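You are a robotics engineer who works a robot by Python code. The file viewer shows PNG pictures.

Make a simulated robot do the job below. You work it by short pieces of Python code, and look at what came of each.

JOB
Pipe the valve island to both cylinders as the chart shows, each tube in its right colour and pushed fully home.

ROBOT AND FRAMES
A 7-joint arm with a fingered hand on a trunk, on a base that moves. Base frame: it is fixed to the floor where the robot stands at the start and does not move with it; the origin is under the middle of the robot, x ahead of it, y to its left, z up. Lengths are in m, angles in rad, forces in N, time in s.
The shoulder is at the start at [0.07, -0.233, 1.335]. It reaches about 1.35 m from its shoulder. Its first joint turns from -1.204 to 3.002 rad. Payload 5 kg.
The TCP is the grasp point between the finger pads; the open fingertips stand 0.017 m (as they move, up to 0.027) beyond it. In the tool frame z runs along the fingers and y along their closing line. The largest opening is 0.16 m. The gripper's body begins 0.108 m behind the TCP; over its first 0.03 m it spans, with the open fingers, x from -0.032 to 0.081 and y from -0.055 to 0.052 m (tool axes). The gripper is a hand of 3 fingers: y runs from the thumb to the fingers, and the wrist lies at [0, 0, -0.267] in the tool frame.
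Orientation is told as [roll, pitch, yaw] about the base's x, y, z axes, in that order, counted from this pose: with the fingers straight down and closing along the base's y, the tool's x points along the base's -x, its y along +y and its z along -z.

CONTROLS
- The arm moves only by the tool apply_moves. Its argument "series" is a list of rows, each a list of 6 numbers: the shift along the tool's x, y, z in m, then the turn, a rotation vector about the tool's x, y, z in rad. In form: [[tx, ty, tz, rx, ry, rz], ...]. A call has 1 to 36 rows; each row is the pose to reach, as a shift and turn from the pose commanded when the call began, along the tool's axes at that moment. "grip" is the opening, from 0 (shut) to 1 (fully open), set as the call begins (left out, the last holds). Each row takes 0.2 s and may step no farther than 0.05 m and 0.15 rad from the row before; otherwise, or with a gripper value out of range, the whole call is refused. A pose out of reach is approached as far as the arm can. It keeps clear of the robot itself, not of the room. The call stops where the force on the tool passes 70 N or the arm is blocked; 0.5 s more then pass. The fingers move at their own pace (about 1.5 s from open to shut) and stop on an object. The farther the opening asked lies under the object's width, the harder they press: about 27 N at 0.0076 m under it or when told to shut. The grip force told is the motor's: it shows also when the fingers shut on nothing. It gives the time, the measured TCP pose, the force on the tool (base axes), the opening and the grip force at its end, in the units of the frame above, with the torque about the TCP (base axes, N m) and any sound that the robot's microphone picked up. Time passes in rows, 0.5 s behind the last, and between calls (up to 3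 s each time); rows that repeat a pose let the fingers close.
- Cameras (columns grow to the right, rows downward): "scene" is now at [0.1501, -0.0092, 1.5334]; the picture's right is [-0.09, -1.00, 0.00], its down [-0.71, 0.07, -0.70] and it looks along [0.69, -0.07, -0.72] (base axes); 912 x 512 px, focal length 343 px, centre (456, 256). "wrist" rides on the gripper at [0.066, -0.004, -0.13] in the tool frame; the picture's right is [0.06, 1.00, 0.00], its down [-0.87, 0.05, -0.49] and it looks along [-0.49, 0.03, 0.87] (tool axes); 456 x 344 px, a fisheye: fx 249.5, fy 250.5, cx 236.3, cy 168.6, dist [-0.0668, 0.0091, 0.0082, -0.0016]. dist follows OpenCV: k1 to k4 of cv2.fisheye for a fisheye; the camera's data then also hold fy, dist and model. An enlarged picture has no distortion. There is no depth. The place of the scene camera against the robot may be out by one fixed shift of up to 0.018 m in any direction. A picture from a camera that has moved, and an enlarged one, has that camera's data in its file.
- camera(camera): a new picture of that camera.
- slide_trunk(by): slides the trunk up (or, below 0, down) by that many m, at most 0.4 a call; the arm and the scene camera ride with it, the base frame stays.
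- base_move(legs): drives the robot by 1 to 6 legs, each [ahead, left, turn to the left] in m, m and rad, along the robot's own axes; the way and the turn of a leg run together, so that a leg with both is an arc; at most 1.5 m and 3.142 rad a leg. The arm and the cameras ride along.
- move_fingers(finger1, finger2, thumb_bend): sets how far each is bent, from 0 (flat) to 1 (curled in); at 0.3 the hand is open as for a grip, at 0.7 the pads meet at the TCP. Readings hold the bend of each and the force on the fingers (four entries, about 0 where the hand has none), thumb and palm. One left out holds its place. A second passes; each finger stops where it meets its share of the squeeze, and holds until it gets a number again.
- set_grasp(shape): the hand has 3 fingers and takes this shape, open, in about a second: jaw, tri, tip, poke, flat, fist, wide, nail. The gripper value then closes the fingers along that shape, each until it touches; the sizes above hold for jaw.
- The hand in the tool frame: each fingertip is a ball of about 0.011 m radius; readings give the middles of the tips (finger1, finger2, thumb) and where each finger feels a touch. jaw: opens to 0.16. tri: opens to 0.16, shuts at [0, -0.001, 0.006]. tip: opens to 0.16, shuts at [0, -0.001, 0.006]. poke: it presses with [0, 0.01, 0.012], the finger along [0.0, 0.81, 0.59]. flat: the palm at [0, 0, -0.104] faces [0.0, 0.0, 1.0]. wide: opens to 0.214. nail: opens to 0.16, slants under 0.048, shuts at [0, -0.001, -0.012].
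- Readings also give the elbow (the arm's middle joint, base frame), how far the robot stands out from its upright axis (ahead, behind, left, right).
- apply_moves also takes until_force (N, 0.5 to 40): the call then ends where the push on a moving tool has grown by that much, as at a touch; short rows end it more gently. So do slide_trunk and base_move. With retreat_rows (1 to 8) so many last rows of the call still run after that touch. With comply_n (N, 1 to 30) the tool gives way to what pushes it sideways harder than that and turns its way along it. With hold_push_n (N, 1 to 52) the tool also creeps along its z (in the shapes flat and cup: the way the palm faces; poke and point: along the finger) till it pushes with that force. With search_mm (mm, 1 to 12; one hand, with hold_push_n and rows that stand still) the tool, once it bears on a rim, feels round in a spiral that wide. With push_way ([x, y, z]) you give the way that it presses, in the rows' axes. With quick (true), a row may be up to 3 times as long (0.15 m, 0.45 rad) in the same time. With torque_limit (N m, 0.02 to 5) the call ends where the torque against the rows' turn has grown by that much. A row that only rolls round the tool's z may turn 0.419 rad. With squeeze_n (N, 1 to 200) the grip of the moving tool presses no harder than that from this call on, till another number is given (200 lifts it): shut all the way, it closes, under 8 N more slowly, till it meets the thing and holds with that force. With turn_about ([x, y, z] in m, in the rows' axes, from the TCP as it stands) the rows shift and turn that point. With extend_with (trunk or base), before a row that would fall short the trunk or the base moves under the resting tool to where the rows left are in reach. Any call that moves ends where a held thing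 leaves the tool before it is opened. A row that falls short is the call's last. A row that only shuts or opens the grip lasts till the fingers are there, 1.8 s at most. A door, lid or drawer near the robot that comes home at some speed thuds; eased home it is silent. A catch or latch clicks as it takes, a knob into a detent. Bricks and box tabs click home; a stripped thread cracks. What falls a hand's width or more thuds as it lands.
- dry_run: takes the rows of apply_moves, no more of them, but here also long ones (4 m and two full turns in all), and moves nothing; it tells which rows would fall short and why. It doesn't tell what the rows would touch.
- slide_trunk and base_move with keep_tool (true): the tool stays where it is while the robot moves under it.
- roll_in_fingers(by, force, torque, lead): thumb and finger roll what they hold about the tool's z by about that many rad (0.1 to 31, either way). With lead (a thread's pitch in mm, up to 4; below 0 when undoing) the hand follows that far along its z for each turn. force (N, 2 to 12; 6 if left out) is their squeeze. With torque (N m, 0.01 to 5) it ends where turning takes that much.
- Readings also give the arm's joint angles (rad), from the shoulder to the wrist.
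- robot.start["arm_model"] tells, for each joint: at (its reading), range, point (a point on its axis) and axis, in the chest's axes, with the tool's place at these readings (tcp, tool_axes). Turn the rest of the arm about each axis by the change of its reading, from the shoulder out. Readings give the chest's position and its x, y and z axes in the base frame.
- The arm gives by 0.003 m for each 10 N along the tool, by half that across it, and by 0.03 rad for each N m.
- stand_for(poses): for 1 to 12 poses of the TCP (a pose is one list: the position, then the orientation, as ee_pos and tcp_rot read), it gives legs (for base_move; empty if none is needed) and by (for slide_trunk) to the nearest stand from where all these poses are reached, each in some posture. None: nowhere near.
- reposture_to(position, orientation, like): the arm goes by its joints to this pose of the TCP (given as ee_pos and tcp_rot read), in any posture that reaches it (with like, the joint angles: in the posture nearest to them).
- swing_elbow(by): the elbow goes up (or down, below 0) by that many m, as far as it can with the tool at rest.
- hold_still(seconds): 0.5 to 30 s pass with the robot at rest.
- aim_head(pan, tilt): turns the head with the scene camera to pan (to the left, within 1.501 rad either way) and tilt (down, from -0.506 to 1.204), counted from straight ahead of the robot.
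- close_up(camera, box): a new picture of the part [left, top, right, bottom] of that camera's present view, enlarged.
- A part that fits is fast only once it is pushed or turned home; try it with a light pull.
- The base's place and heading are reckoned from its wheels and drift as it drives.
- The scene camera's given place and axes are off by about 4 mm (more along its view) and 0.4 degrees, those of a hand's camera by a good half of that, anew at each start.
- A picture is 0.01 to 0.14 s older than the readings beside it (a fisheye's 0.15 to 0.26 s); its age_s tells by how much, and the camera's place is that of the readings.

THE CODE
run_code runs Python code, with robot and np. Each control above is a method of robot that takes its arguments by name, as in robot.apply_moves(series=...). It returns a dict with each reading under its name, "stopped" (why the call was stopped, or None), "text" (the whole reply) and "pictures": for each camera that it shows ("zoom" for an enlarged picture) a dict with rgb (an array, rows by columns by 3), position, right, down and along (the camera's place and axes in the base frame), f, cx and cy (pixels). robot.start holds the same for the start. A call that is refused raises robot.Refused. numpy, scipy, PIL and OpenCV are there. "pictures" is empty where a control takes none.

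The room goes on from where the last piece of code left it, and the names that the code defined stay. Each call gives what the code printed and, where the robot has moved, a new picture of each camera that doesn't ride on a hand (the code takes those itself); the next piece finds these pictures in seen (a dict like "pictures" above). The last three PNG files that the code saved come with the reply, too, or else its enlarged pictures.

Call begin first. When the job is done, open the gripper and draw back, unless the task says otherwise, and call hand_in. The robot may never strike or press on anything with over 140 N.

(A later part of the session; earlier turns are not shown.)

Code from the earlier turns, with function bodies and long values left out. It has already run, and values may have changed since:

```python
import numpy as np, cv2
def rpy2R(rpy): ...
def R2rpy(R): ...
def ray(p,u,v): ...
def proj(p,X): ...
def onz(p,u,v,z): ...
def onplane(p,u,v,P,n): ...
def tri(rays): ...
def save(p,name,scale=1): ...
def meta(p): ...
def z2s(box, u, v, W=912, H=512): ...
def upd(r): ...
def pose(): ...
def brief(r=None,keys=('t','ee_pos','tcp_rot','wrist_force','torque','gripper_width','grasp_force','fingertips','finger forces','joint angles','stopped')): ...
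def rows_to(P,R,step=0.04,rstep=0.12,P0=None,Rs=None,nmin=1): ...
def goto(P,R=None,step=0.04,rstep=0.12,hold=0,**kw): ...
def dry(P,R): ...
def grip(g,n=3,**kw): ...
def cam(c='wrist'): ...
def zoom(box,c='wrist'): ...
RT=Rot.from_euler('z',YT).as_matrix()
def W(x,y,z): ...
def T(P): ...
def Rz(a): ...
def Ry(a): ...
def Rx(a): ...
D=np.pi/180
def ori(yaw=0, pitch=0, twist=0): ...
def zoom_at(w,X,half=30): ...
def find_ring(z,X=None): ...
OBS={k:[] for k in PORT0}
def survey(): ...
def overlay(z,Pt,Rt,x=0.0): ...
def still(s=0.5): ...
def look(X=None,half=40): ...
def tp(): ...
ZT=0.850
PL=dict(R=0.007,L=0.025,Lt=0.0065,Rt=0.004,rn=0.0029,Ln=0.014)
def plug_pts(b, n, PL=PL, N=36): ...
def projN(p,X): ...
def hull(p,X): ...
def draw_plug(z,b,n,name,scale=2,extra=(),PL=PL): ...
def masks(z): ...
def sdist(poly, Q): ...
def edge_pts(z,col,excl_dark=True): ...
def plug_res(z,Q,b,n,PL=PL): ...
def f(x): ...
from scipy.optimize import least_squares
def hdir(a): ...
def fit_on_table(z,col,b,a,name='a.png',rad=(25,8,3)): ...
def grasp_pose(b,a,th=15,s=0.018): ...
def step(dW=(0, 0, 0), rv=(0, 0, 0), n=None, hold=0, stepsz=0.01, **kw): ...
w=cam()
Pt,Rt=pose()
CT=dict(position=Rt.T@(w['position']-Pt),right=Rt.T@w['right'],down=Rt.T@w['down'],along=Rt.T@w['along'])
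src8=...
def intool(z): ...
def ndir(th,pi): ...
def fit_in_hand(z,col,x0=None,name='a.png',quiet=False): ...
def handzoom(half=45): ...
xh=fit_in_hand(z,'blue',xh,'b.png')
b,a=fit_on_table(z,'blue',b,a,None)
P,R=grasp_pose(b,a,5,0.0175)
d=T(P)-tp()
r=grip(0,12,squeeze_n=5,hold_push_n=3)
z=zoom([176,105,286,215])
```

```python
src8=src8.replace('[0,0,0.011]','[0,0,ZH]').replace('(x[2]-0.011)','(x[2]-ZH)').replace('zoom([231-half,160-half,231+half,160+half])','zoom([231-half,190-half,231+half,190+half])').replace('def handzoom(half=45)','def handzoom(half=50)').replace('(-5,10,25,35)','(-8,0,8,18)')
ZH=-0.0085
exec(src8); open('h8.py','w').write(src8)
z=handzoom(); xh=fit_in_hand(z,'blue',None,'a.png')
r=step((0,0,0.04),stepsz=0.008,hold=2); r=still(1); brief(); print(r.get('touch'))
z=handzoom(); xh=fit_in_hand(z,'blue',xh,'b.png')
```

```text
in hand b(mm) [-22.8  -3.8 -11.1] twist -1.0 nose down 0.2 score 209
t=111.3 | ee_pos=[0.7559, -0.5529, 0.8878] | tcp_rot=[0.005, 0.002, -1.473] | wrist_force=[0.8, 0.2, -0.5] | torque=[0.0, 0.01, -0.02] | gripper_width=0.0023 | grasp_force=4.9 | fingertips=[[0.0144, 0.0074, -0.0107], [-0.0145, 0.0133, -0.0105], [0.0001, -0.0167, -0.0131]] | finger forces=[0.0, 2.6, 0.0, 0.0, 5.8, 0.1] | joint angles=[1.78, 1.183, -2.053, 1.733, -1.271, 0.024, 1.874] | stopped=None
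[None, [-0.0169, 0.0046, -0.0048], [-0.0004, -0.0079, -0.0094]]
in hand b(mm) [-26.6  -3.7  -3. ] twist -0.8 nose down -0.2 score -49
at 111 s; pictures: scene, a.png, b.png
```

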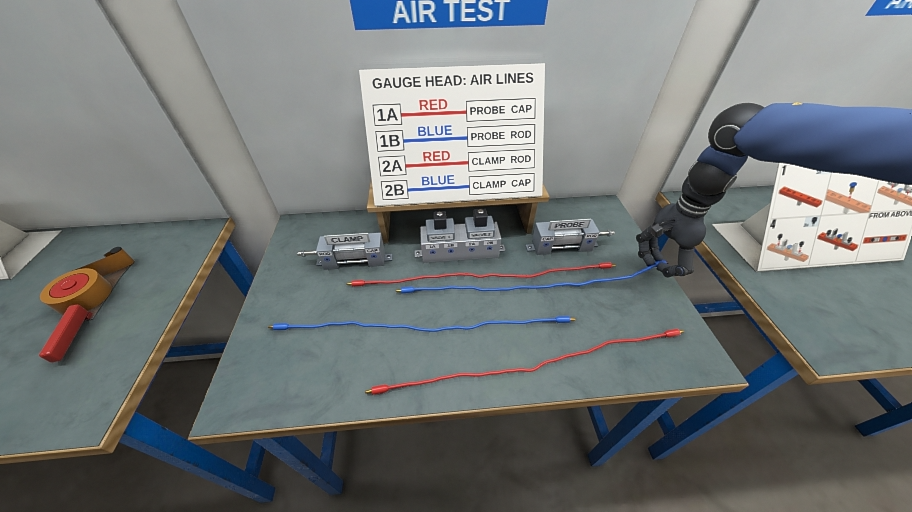

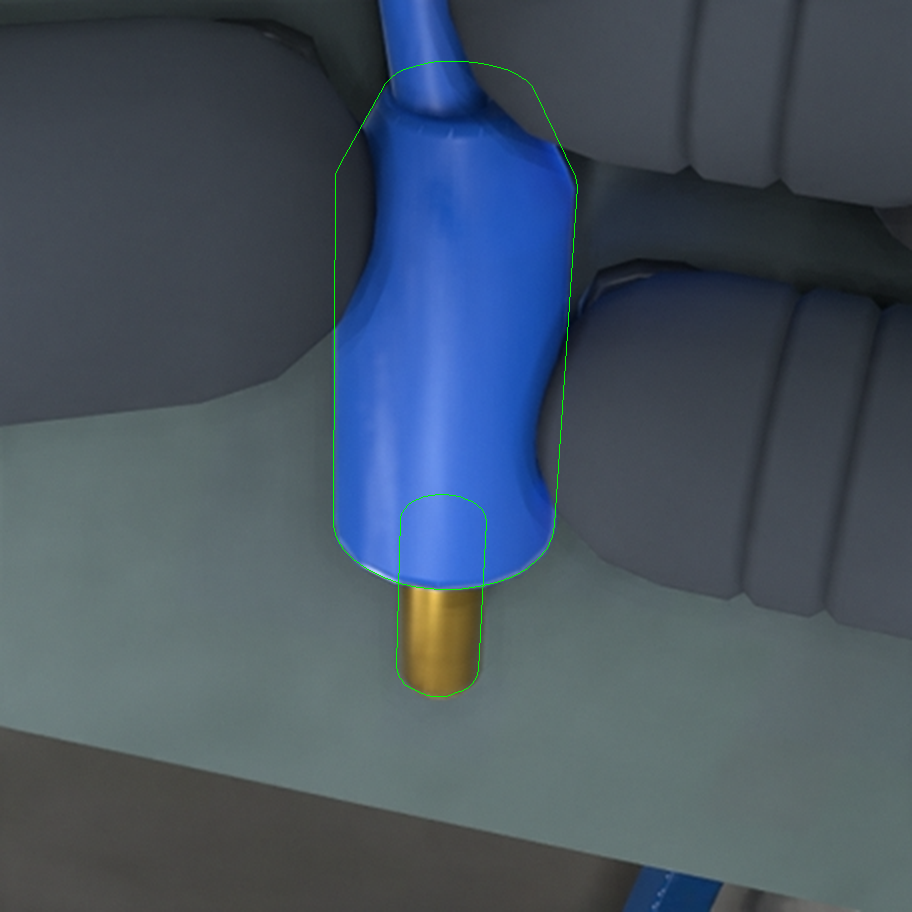

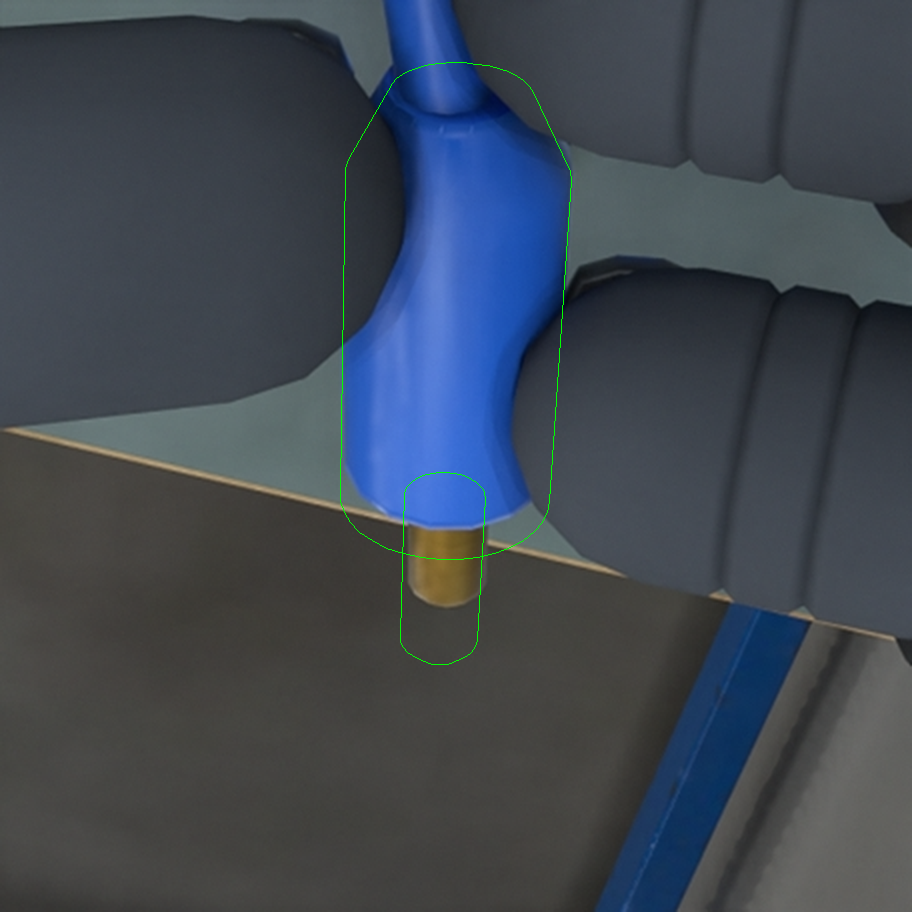

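```python
src8=src8.replace("""    for th in (-8,0,8,18):
        n=ndir(th*D,0); starts.append(np.r_[N-0.009*n,th*D,0])""","""    for th,pi in ((0,0),(0,12),(0,24),(0,-10),(12,0),(12,15)):
        N=onplane(q,c[0],c[1],[0,0,ZH+0.028*np.sin(pi*D)],[0,0,1])
        n=ndir(th*D,pi*D); starts.append(np.r_[N-0.009*n,th*D,pi*D])""").replace("(x[2]-ZH)*wz[0],x[4]*wz[1]","(x[2]-0.018*np.sin(x[4])-ZH)*wz[0],(x[4]-xp)*wz[1]").replace("        x=np.array(x,float)\n","        x=np.array(x,float); xp=x[4]\n").replace("(1500,30) if it<3 else (150,5)","(3000,30) if it<3 else (1500,2)")
exec(src8); open('h8.py','w').write(src8)
xh=fit_in_hand(z,'blue',xh,None)
r=still(4); brief(); print(r.get('touch'))
z=handzoom(); xh=fit_in_hand(z,'blue',xh,'b.png')
s=cam('scene'); u,v=proj(s,pose()[0]); zs=zoom([u-40,v-25,u+40,v+20],'scene'); save(zs,'a.png')
```

```text
in hand b(mm) [-27.   -3.7  -2.8] twist -0.7 nose down -0.1 score -43
t=115.3 | ee_pos=[0.7559, -0.5529, 0.8877] | tcp_rot=[0.005, 0.002, -1.473] | wrist_force=[0.5, 0.3, -0.1] | torque=[-0.03, 0.0, 0.01] | gripper_width=0.0023 | grasp_force=4.7 | fingertips=[[0.0144, 0.0074, -0.0107], [-0.0145, 0.0133, -0.0105], [0.0001, -0.0167, -0.0131]] | finger forces=[0.1, 2.6, 0.0, 0.0, 6.1, 0.1] | joint angles=[1.78, 1.183, -2.053, 1.733, -1.271, 0.024, 1.874] | stopped=None
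[None, [-0.0179, 0.005, -0.005], [-0.0013, -0.008, -0.0088]]
in hand b(mm) [-25.   -3.5  -2. ] twist -2.0 nose down 16.1 score -49
at 115 s; pictures: scene, b.png, a.png
```

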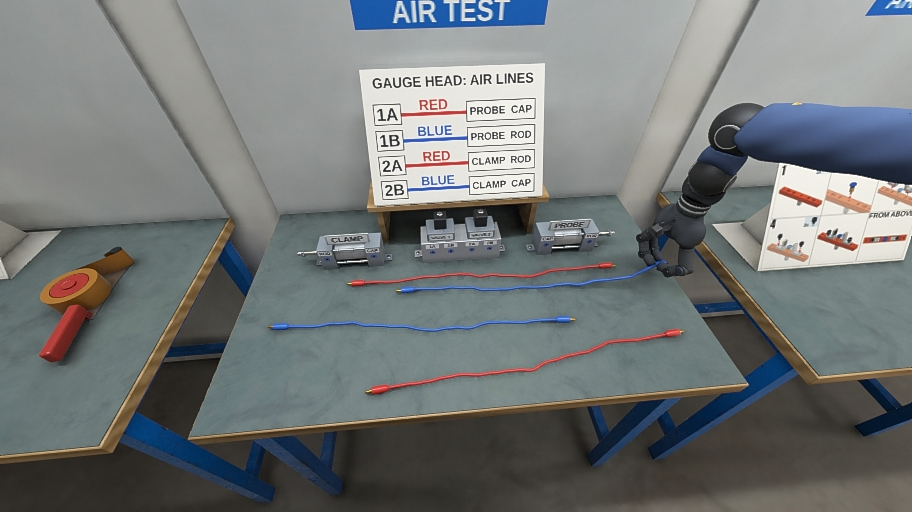

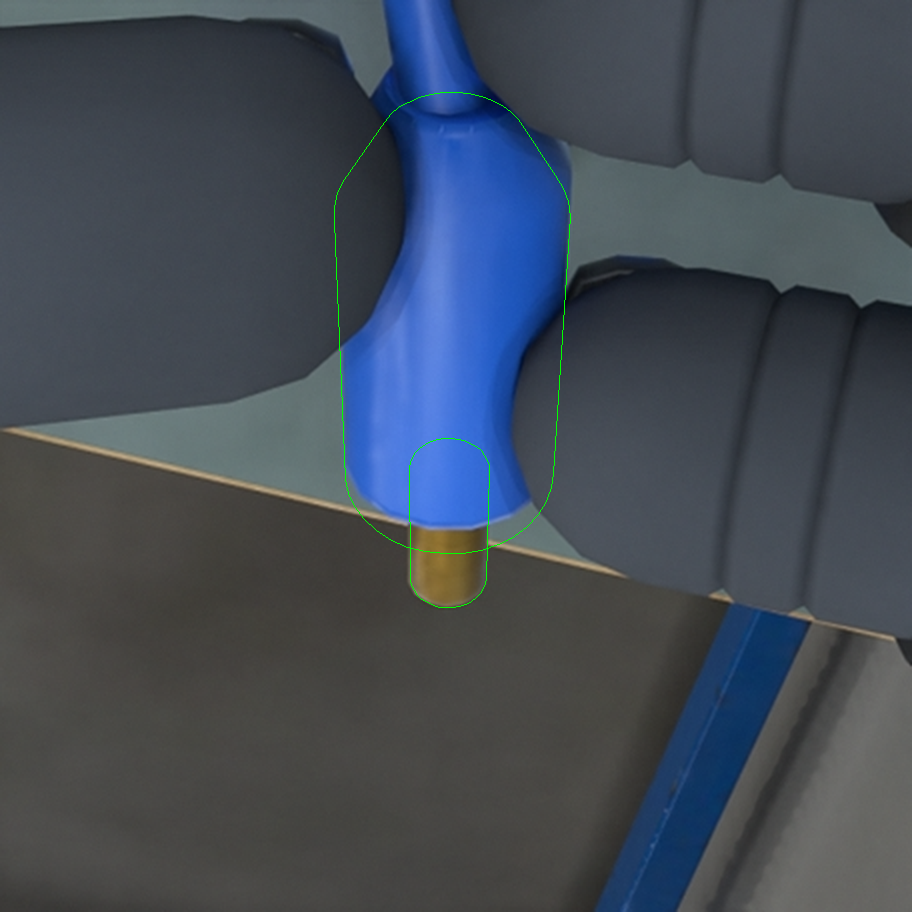

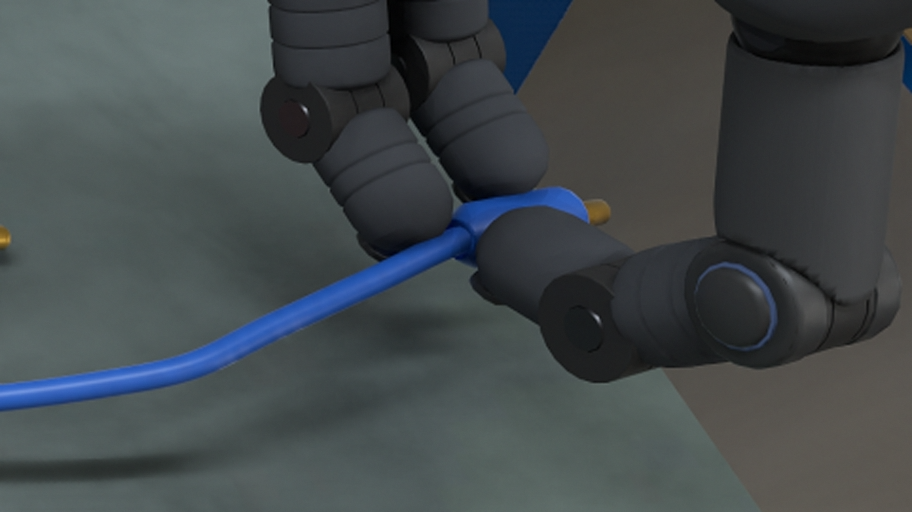

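```python
src9=r'''
def contour_pts(M,minlen=30):
    M=cv2.morphologyEx(M.astype(np.uint8),cv2.MORPH_CLOSE,np.ones((3,3),np.uint8));M=cv2.morphologyEx(M,cv2.MORPH_OPEN,np.ones((5,5),np.uint8))
    return M
def hand_edges(z,col,c0=None):
    m=masks(z); Mb=contour_pts(m[col]); Mn=contour_pts(m['brass'])
    k,lab,st,cen=cv2.connectedComponentsWithStats(Mn)
    c0=np.array([225,300]) if c0 is None else c0
    cand=[i for i in range(1,k) if st[i,4]>150]
    i=min(cand,key=lambda i:np.linalg.norm(cen[i]-c0)); Mn=(lab==i).astype(np.uint8); c=cen[i]
    k,lab,st,cen=cv2.connectedComponentsWithStats(Mb)
    near=cv2.dilate(Mn,np.ones((11,11),np.uint8))>0
    ids=[j for j in np.unique(lab[near]) if j>0]; j=max(ids,key=lambda j:st[j,4]); Mb=(lab==j).astype(np.uint8)
    Qb=max(cv2.findContours(Mb,cv2.RETR_EXTERNAL,cv2.CHAIN_APPROX_NONE)[0],key=len)[:,0]
    Qn=cv2.convexHull(max(cv2.findContours(Mn,cv2.RETR_EXTERNAL,cv2.CHAIN_APPROX_NONE)[0],key=len))
    Mh=np.zeros_like(Mn); cv2.fillPoly(Mh,[Qn],1)
    Qn=max(cv2.findContours(Mh,cv2.RETR_EXTERNAL,cv2.CHAIN_APPROX_NONE)[0],key=len)[:,0]
    nb=cv2.dilate(Mb,np.ones((11,11),np.uint8))>0
    Qn=Qn[~nb[Qn[:,1],Qn[:,0]]]
    # body: keep only convex-hull-near points (the rest is hidden by fingers)
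    Qb=Qb[(np.linalg.norm(Qb-c,axis=1)<z['f']*0.19)]
    h=cv2.convexHull(Qb.astype(np.float32))[:,0]
    Qb=Qb[sdist(h,Qb.astype(float))>-1.5]
    return Qb.astype(float),Qn.astype(float),c
def fit_in_hand(z,col,x0=None,name='a.png',quiet=False,wz=300):
    q=intool(z); Qb,Qn,c=hand_edges(z,col)
    Qb=Qb[::2];Qn=Qn[::2]
    def res(x):
        body,nose=plug_pts(x[:3],ndir(x[3],x[4]),PL,48)
        eb=sdist(hull(q,body),Qb)+0.5; en=sdist(hull(q,nose),Qn)+0.5
        return eb,en
    best=None
    starts=[x0] if x0 is not None else []
    for th,pi in ((0,0),(0,10),(0,22),(15,5)):
        N=onplane(q,c[0],c[1],[0,0,ZH+0.028*np.sin(pi*D)],[0,0,1])
        starts.append(np.r_[N-0.010*ndir(th*D,pi*D),th*D,pi*D])
    for x in starts:
        for sc in (6,2,1):
            def f(x):
                eb,en=res(x)
                eb=np.where(eb<0,-sc*np.sqrt(np.log1p((eb/sc)**2)),sc*np.sqrt(np.log1p((eb/sc)**2))*1.3)
                en=np.sign(en)*sc*np.sqrt(np.log1p((en/sc)**2))
                return np.r_[eb,en,(x[2]-0.018*np.sin(x[4])-ZH)*wz]
            s=least_squares(f,x,x_scale=[.001,.001,.001,.02,.02],max_nfev=30); x=s.x
        if best is None or s.cost<best[0]: best=(s.cost,x)
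    x=best[1]; eb,en=res(x)
    if name:
        draw_plug(q,x[:3],ndir(x[3],x[4]),name,PL=PL)
    if not quiet: print('in hand b(mm)',np.round(x[:3]*1000,1),'twist',round(x[3]/D,1),'nose down',round(x[4]/D,1),'inl',int((abs(eb)<1.2).sum()),'/',len(eb),int((abs(en)<1.2).sum()),'/',len(en))
    return x
'''
open('h9.py','w').write(src9); exec(src9)
PL.update(Rt=0.005)
xh=fit_in_hand(z,'blue',None,'b.png')
m=masks(z); im=z['rgb'].copy(); Qb,Qn,c=hand_edges(z,'blue')
for u,v in Qb.astype(int): im[v,u]=(255,255,0)
for u,v in Qn.astype(int): im[v,u]=(255,0,0)
save(im,'a.png',2)
```

```text
in hand b(mm) [-23.6  -3.6  -1.8] twist -1.6 nose down 10.0 inl 115 / 120 23 / 43
at 115 s; pictures: b.png, a.png
```

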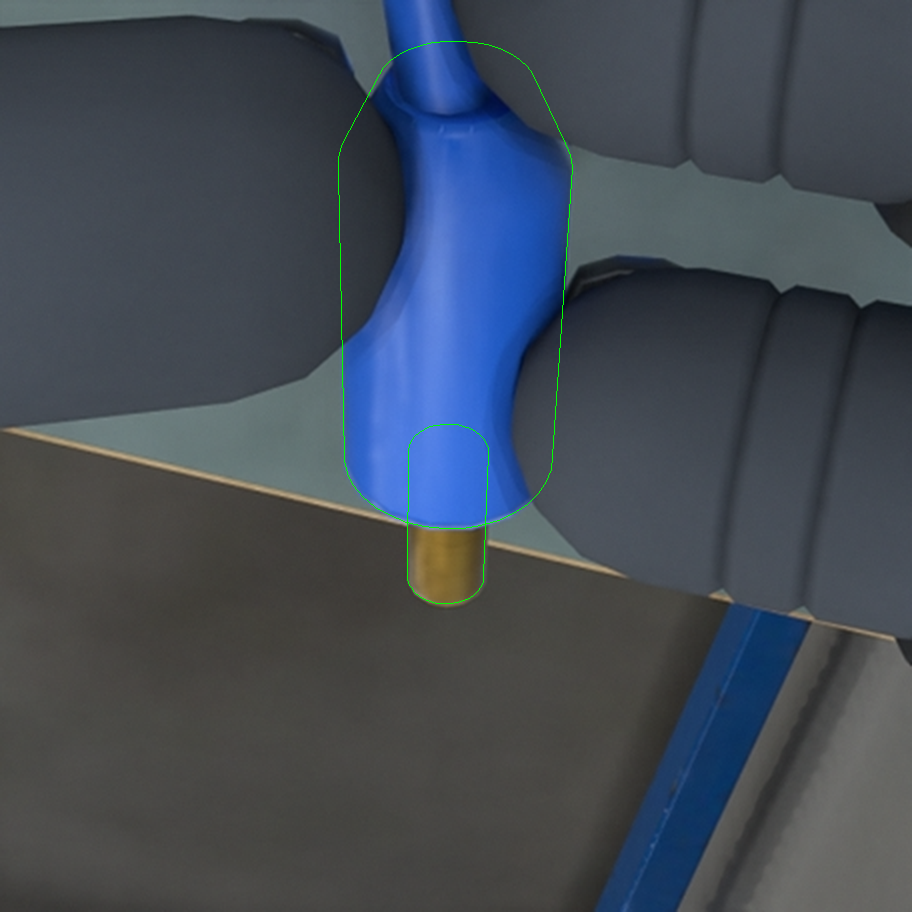

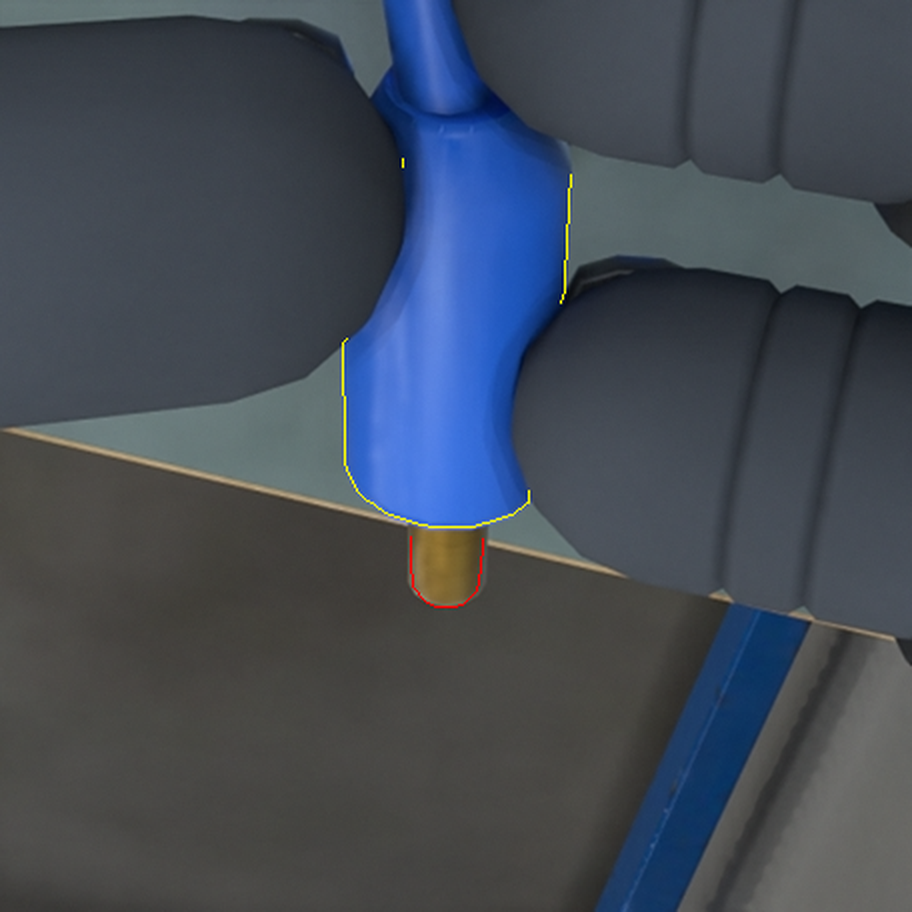

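```python
src10=r'''
def nose_t(x): return x[:3]+PL['Ln']*ndir(x[3],x[4])
def pose_for(x,tipT,yaw=0,roll=0,pitch=0):
    # tool pose that puts the nose tip at tipT (table axes), nose along yaw (deg), roll>0 lifts the finger side
    n=ndir(x[3],x[4]); up=np.array([0,0,-1.]); l=np.cross(up,n); l/=np.linalg.norm(l); up=np.cross(n,l)
    A=np.c_[n,l,up]
    R=RT@Rz(yaw*D)@Ry(pitch*D)@Rx(roll*D)@A.T
    return W(*tipT)-R@nose_t(x),R
def tipT(x):
    P,R=pose(); return T(P+R@nose_t(x)), RT.T@R@ndir(x[3],x[4])
def slow(P,R,step=0.015,rstep=0.07,**kw): return goto(P,R,step=step,rstep=rstep,**kw)
PORT={'cROD':0.387,'cCAP':0.267,'1A':0.114,'1B':0.066,'2A':0.0095,'2B':-0.039,'pCAP':-0.196,'pROD':-0.316}
PORT={k:np.array([0.918,v,0.890]) for k,v in PORT.items()}
'''
open('h10.py','w').write(src10); exec(src10)
print(tipT(xh))
r=slow(*pose_for(xh,(0.79,-0.40,0.90),-45)); brief()
if not r['stopped']:
    r=slow(*pose_for(xh,(0.82,-0.325,0.895),0))
if not r['stopped']:
    r=slow(*pose_for(xh,(0.875,-0.316,0.892),0),hold=1)
r=still(1); brief(); print(r.get('touch'))
z=handzoom(); xh=fit_in_hand(z,'blue',xh,'b.png')
w=cam(); save(w,'a.png',2)
```

```text
(array([ 0.8284, -0.4841,  0.887 ]), array([ 0.2534, -0.9514, -0.1748]))
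t=117.4 | ee_pos=[0.7103, -0.4695, 0.8942] | tcp_rot=[0.004, -0.172, -0.953] | wrist_force=[-0.8, -1.2, -0.4] | torque=[-0.02, -0.02, 0.03] | gripper_width=0.0023 | grasp_force=5.6 | fingertips=[[0.0144, 0.0074, -0.0107], [-0.0145, 0.0133, -0.0105], [0.0001, -0.0167, -0.0131]] | finger forces=[0.1, 2.6, 0.0, 0.0, 6.0, 0.0] | joint angles=[1.773, 1.199, -2.054, 2.049, -1.285, -0.248, 1.641] | stopped=None
t=122.8 | ee_pos=[0.7894, -0.4219, 0.8855] | tcp_rot=[0.012, -0.173, -0.158] | wrist_force=[-0.3, -0.3, -0.8] | torque=[-0.02, 0.0, 0.0] | gripper_width=0.0023 | grasp_force=5.0 | fingertips=[[0.0144, 0.0074, -0.0107], [-0.0145, 0.0133, -0.0105], [0.0001, -0.0167, -0.0131]] | finger forces=[0.0, 2.5, 0.1, 0.0, 6.4, 0.0] | joint angles=[1.681, 1.115, -1.977, 1.943, -1.141, -0.192, 0.817] | stopped=None
[None, [-0.0168, 0.0052, -0.0057], [-0.0005, -0.0084, -0.008]]
in hand b(mm) [-23.8  -3.7  -1. ] twist -1.8 nose down 11.5 inl 104 / 109 32 / 41
at 123 s; pictures: scene, b.png, a.png
```

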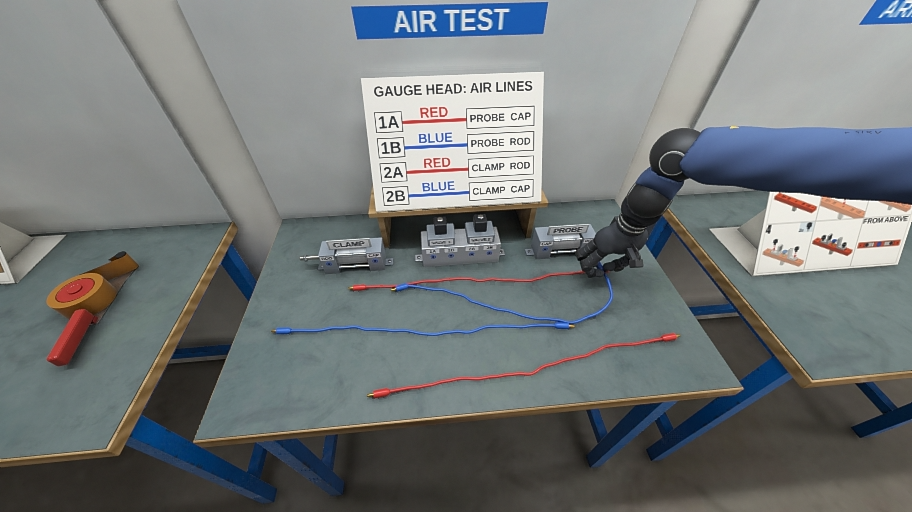

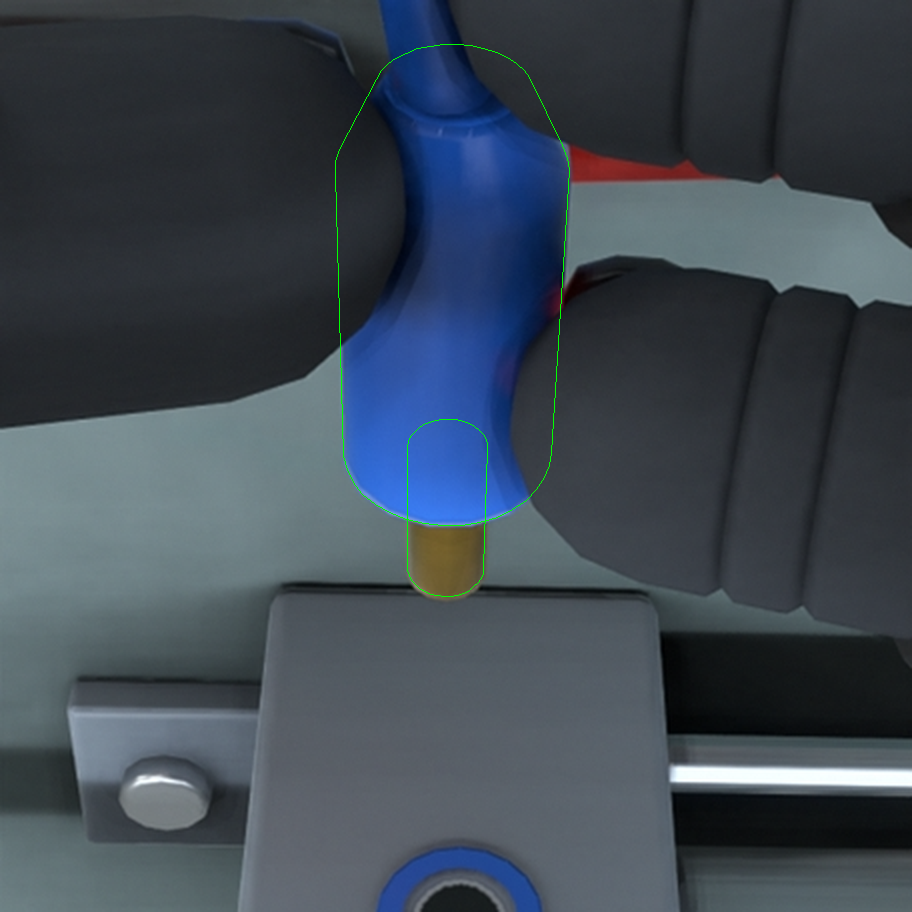

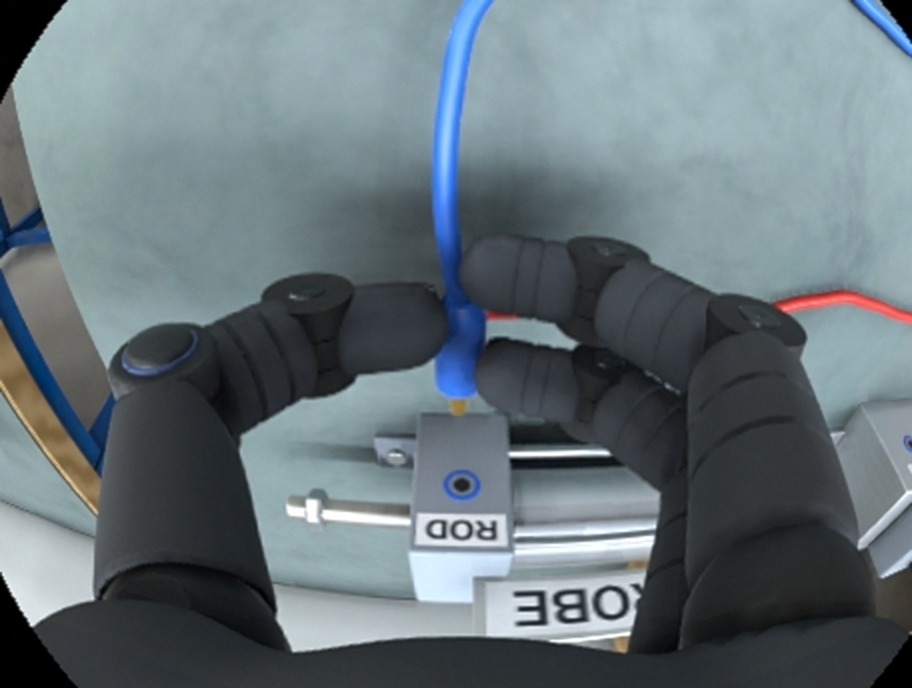

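```python
src11=r'''
def ring_fit(z,Xg,Rr):
    # 3D centre of the blue ring from its outline, with the face normal known
    e=find_ring(z,Xg)
    if e is None: return None,None
    t=np.linspace(0,2*np.pi,40,endpoint=False); an=e[2]*D
    pts=np.array(e[0])+np.outer(np.cos(t)*(e[1][0]+1)/2,[np.cos(an),np.sin(an)])+np.outer(np.sin(t)*(e[1][1]+1)/2,[-np.sin(an),np.cos(an)])
    def f(X): return np.array([np.linalg.norm(onplane(z,u,v,X,RT[:,0])-X)-Rr for u,v in pts])*1000
    s=least_squares(f,onplane(z,*e[0],Xg,RT[:,0]),x_scale=0.001)
    return s.x,float(np.std(s.fun))
'''
open('h11.py','w').write(src11); exec(src11)
ds=[]
for k in OBS:
    for (o,d),e,mz in OBS[k]:
        t=np.linspace(0,2*np.pi,40,endpoint=False); an=e[2]*D
        pts=np.array(e[0])+np.outer(np.cos(t)*(e[1][0]+1)/2,[np.cos(an),np.sin(an)])+np.outer(np.sin(t)*(e[1][1]+1)/2,[-np.sin(an),np.cos(an)])
        X=np.array([T(onplane(mz,u,v,W(*PORT[k]),RT[:,0])) for u,v in pts]); ds.append(np.ptp(X,axis=0)[1:])
ds=np.array(ds); print(ds.mean(0),ds.std(0))
Xg=W(*PORT['pROD']); z=look(Xg,30); X,sd=ring_fit(z,Xg,0.0075); print(T(X),sd, T(onplane(z,*find_ring(z,Xg)[0],Xg,RT[:,0])))
print(tipT(xh))
```

```text
[0.0152 0.0157] [0.0001 0.0003]
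[ 0.9171 -0.312   0.8927] 0.04367629797481302 [ 0.918  -0.312   0.8923]
(array([ 0.8758, -0.3168,  0.8902]), array([ 0.9996,  0.0094, -0.0276]))
at 123 s; pictures: 209_zoom.png
```

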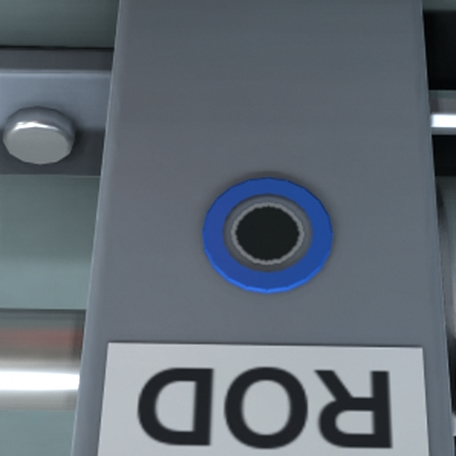

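```python
src12=r'''
def inworld(z):
    P,R=pose(); q=dict(z); q.update(position=P+R@CT['position'],right=R@CT['right'],down=R@CT['down'],along=R@CT['along']); return q
def offset(port,col,x,name='a.png',refit=True):
    w=cam(); P,R=pose(); Xg=W(*PORT[port])
    if refit: x=fit_in_hand(handzoom(),col,x,None)
    N=P+R@nose_t(x)
    u,v=proj(inworld(w),Xg); z=inworld(zoom([u-32,v-32,u+32,v+32]))
    X,sd=ring_fit(z,Xg,0.0075)
    if name:
        draw_plug(z,P+R@x[:3],R@ndir(x[3],x[4]),name,PL=PL,extra=[] if X is None else [X])
    if X is None: print('no ring'); return x,None
    d=T(X-N); n=RT.T@R@ndir(x[3],x[4])
    print('ring',T(X),'sd',round(sd,3),'nose->ring mm',np.round(d*1000,1),'axis yaw,up',round(n[1]/D,1),round(n[2]/D,1))
    return x,d
def align(x,d,gap,yaw=0,roll=0,pitch=0):
    t,n=tipT(x); P,R=pose_for(x,t+d-[gap,0,0],yaw,roll,pitch)
    r=slow(P,R,step=0.008,rstep=0.04,hold=1); return still(0.6)
'''
open('h12.py','w').write(src12); exec(src12)
xh,d=offset('pROD','blue',xh,None)
align(xh,d,0.020); xh,d=offset('pROD','blue',xh,'a.png')
align(xh,d,0.012); xh,d=offset('pROD','blue',xh,'b.png'); brief()
```

```text
in hand b(mm) [-23.8  -3.7  -1. ] twist -1.9 nose down 11.5 inl 105 / 108 30 / 41
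ring [ 0.9182 -0.3145  0.8924] sd 0.041 nose->ring mm [42.3  2.2  2.2] axis yaw,up 0.6 -1.5
in hand b(mm) [-23.8  -3.8  -1.1] twist -1.5 nose down 11.4 inl 97 / 109 28 / 40
ring [ 0.9176 -0.3127  0.8937] sd 0.047 nose->ring mm [19.8 -0.2  0. ] axis yaw,up -0.5 -0.1
in hand b(mm) [-23.9  -3.7  -0.9] twist -1.6 nose down 11.5 inl 102 / 113 24 / 41
ring [ 0.9181 -0.3132  0.8924] sd 0.014 nose->ring mm [12.3 -0.  -0.7] axis yaw,up 0.2 0.3
t=126.0 | ee_pos=[0.8196, -0.4222, 0.8873] | tcp_rot=[0.003, -0.205, -0.158] | wrist_force=[-0.1, 0.4, 0.8] | torque=[0.0, -0.01, -0.01] | gripper_width=0.0023 | grasp_force=5.1 | fingertips=[[0.0144, 0.0074, -0.0107], [-0.0145, 0.0133, -0.0105], [0.0001, -0.0167, -0.0131]] | finger forces=[0.0, 2.4, 0.1, 0.0, 6.4, 0.1] | joint angles=[1.669, 1.084, -1.962, 1.895, -1.124, -0.206, 0.801] | stopped=None
at 126 s; pictures: scene, a.png, b.png
```

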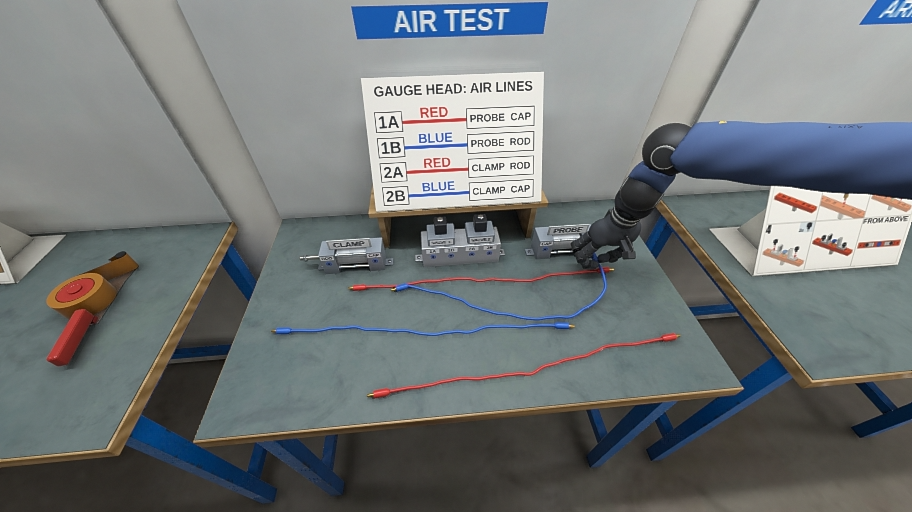

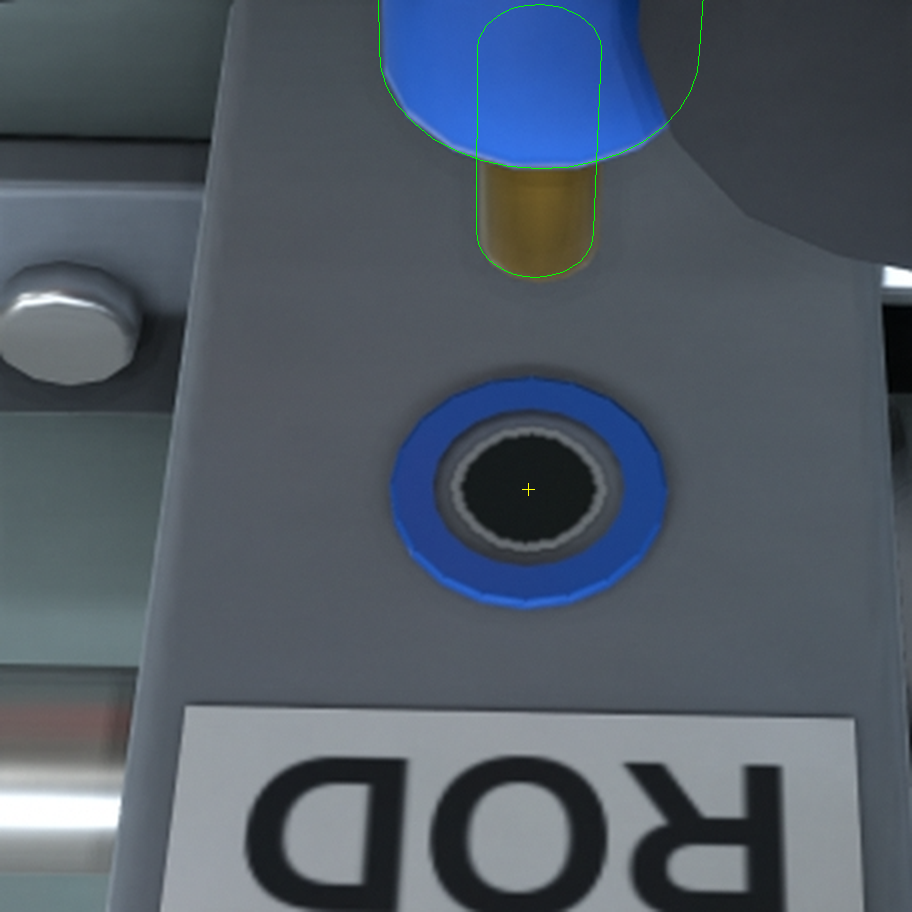

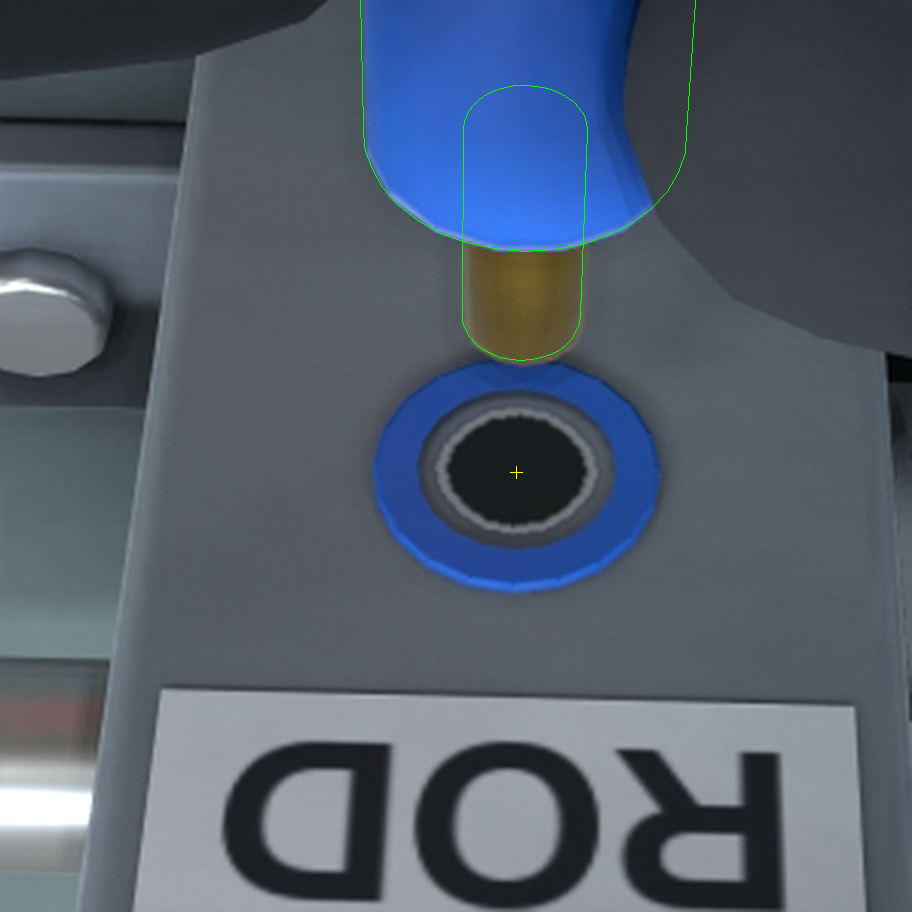

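```python
def portview(port,x,name,half=32):
    w=cam(); P,R=pose(); u,v=proj(inworld(w),P+R@nose_t(x))
    z=inworld(zoom([u-half,v-half-5,u+half,v+half-5])); draw_plug(z,P+R@x[:3],R@ndir(x[3],x[4]),name,PL=PL); return z
def sound(r):
    for l in r['text'].split('\n'):
        if any(k in l.lower() for k in ('sound','click','heard','thud','microphone','felt','sank','went')): print('   >>',l)
r=step((0.010,0,-0.0005),stepsz=0.002,until_force=2.5); r=still(0.6); print(r['mean force'],tipT(xh)[0]); portview('pROD',xh,'a.png')
r=step((0.006,0,0),stepsz=0.001,until_force=2.5); sound(r); r=still(0.6); print(r['mean force'],tipT(xh)[0]); portview('pROD',xh,'b.png'); brief()
```

```text
[-0.19, -0.08, -0.31] [ 0.9153 -0.3125  0.8917]
STOPPED stopped in row 7: the force on the tool changed by as much as was asked; the commanded pose now lies on the row's line, as far along as the tool got
[-1.53, 0.01, 0.12] [ 0.9204 -0.3139  0.8918]
t=131.0 | ee_pos=[0.834, -0.4249, 0.886] | tcp_rot=[0.005, -0.206, -0.158] | wrist_force=[-1.3, -0.3, 0.3] | torque=[-0.02, -0.03, 0.02] | gripper_width=0.0023 | grasp_force=4.9 | fingertips=[[0.0144, 0.0074, -0.0107], [-0.0145, 0.0133, -0.0105], [0.0001, -0.0167, -0.0131]] | finger forces=[0.0, 2.6, 0.1, 0.0, 7.1, 0.0] | joint angles=[1.66, 1.065, -1.953, 1.859, -1.121, -0.194, 0.787] | stopped=None
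at 131 s; pictures: scene, a.png, b.png
```

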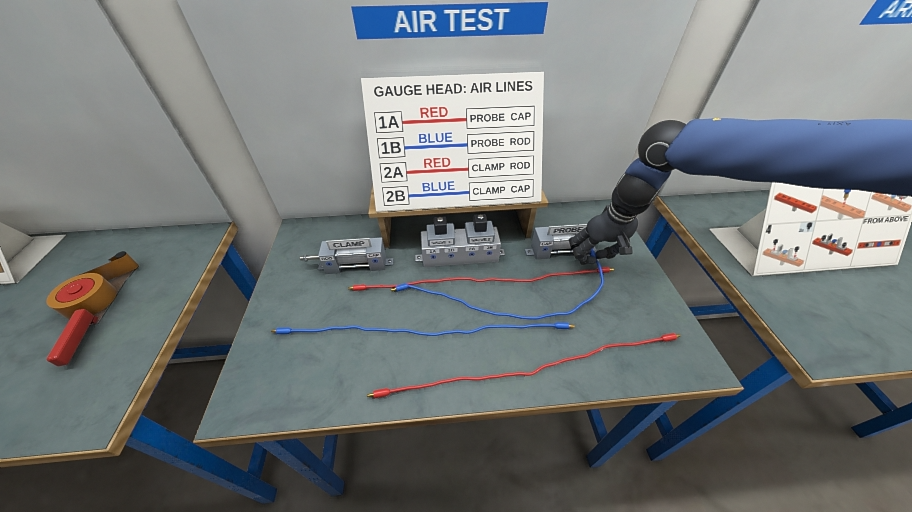

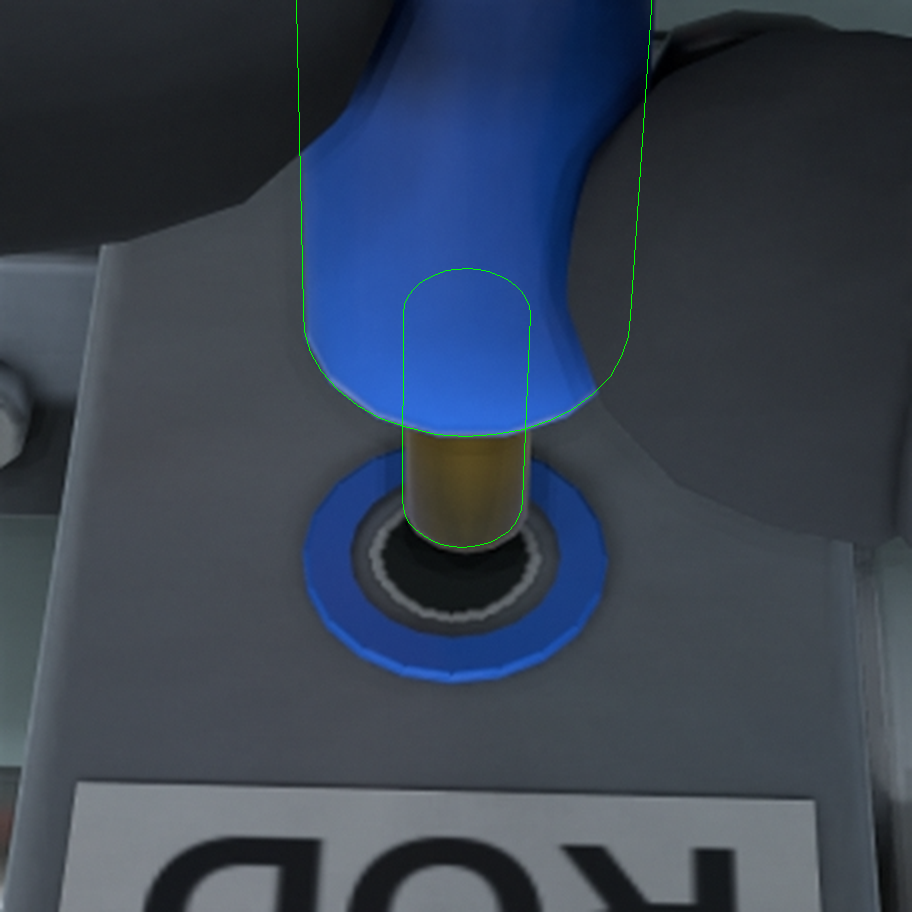

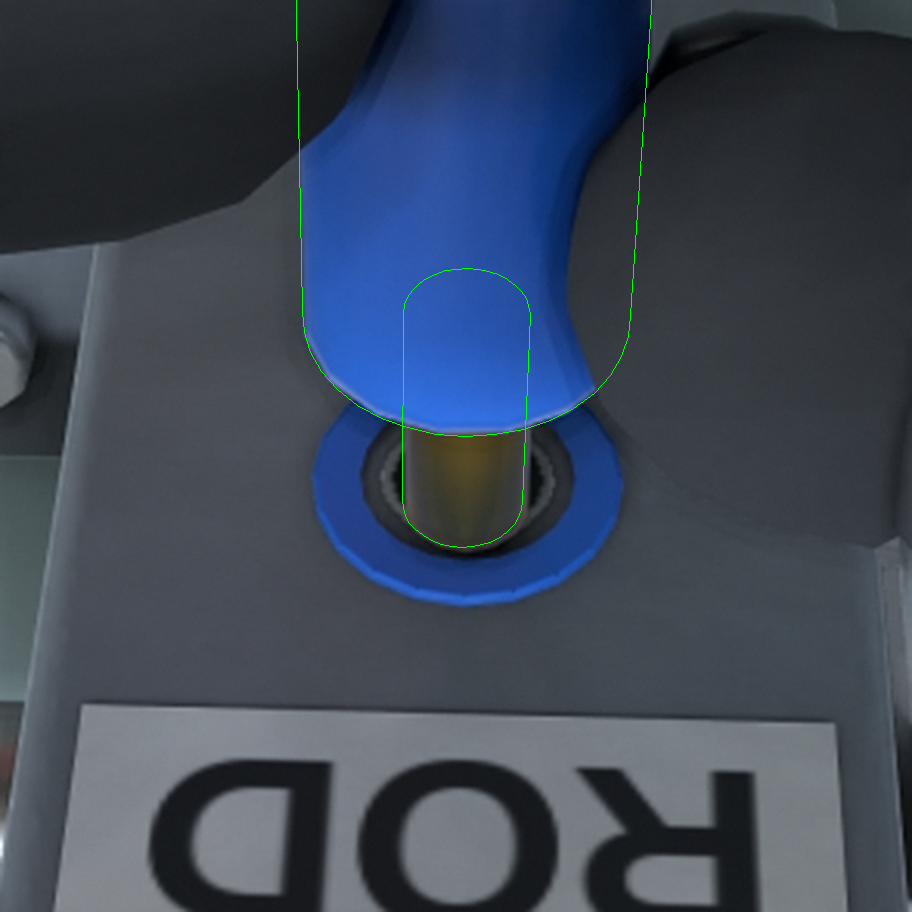

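```python
r=step((-0.002,0,0),n=2,hold=1)
r=step((0,0,-0.0014),n=2,hold=1)
r=step((0.007,0,0),stepsz=0.001,until_force=3); sound(r); r=still(0.6); print(r['mean force'],tipT(xh)[0]); portview('pROD',xh,'b.png'); brief()
```

```text
STOPPED stopped in row 8: the force on the tool changed by as much as was asked; the commanded pose now lies on the row's line, as far along as the tool got
[-1.54, 0.06, -0.55] [ 0.9251 -0.3131  0.8904]
t=135.3 | ee_pos=[0.8388, -0.4246, 0.8846] | tcp_rot=[0.003, -0.205, -0.16] | wrist_force=[-1.5, 0.0, 0.8] | torque=[-0.01, 0.02, -0.01] | gripper_width=0.0022 | grasp_force=4.9 | fingertips=[[0.0144, 0.0074, -0.0107], [-0.0145, 0.0133, -0.0105], [0.0001, -0.0167, -0.0131]] | finger forces=[0.1, 2.3, 0.0, 0.0, 7.2, 0.0] | joint angles=[1.656, 1.059, -1.95, 1.848, -1.121, -0.192, 0.784] | stopped=None
at 135 s; pictures: scene, b.png
```

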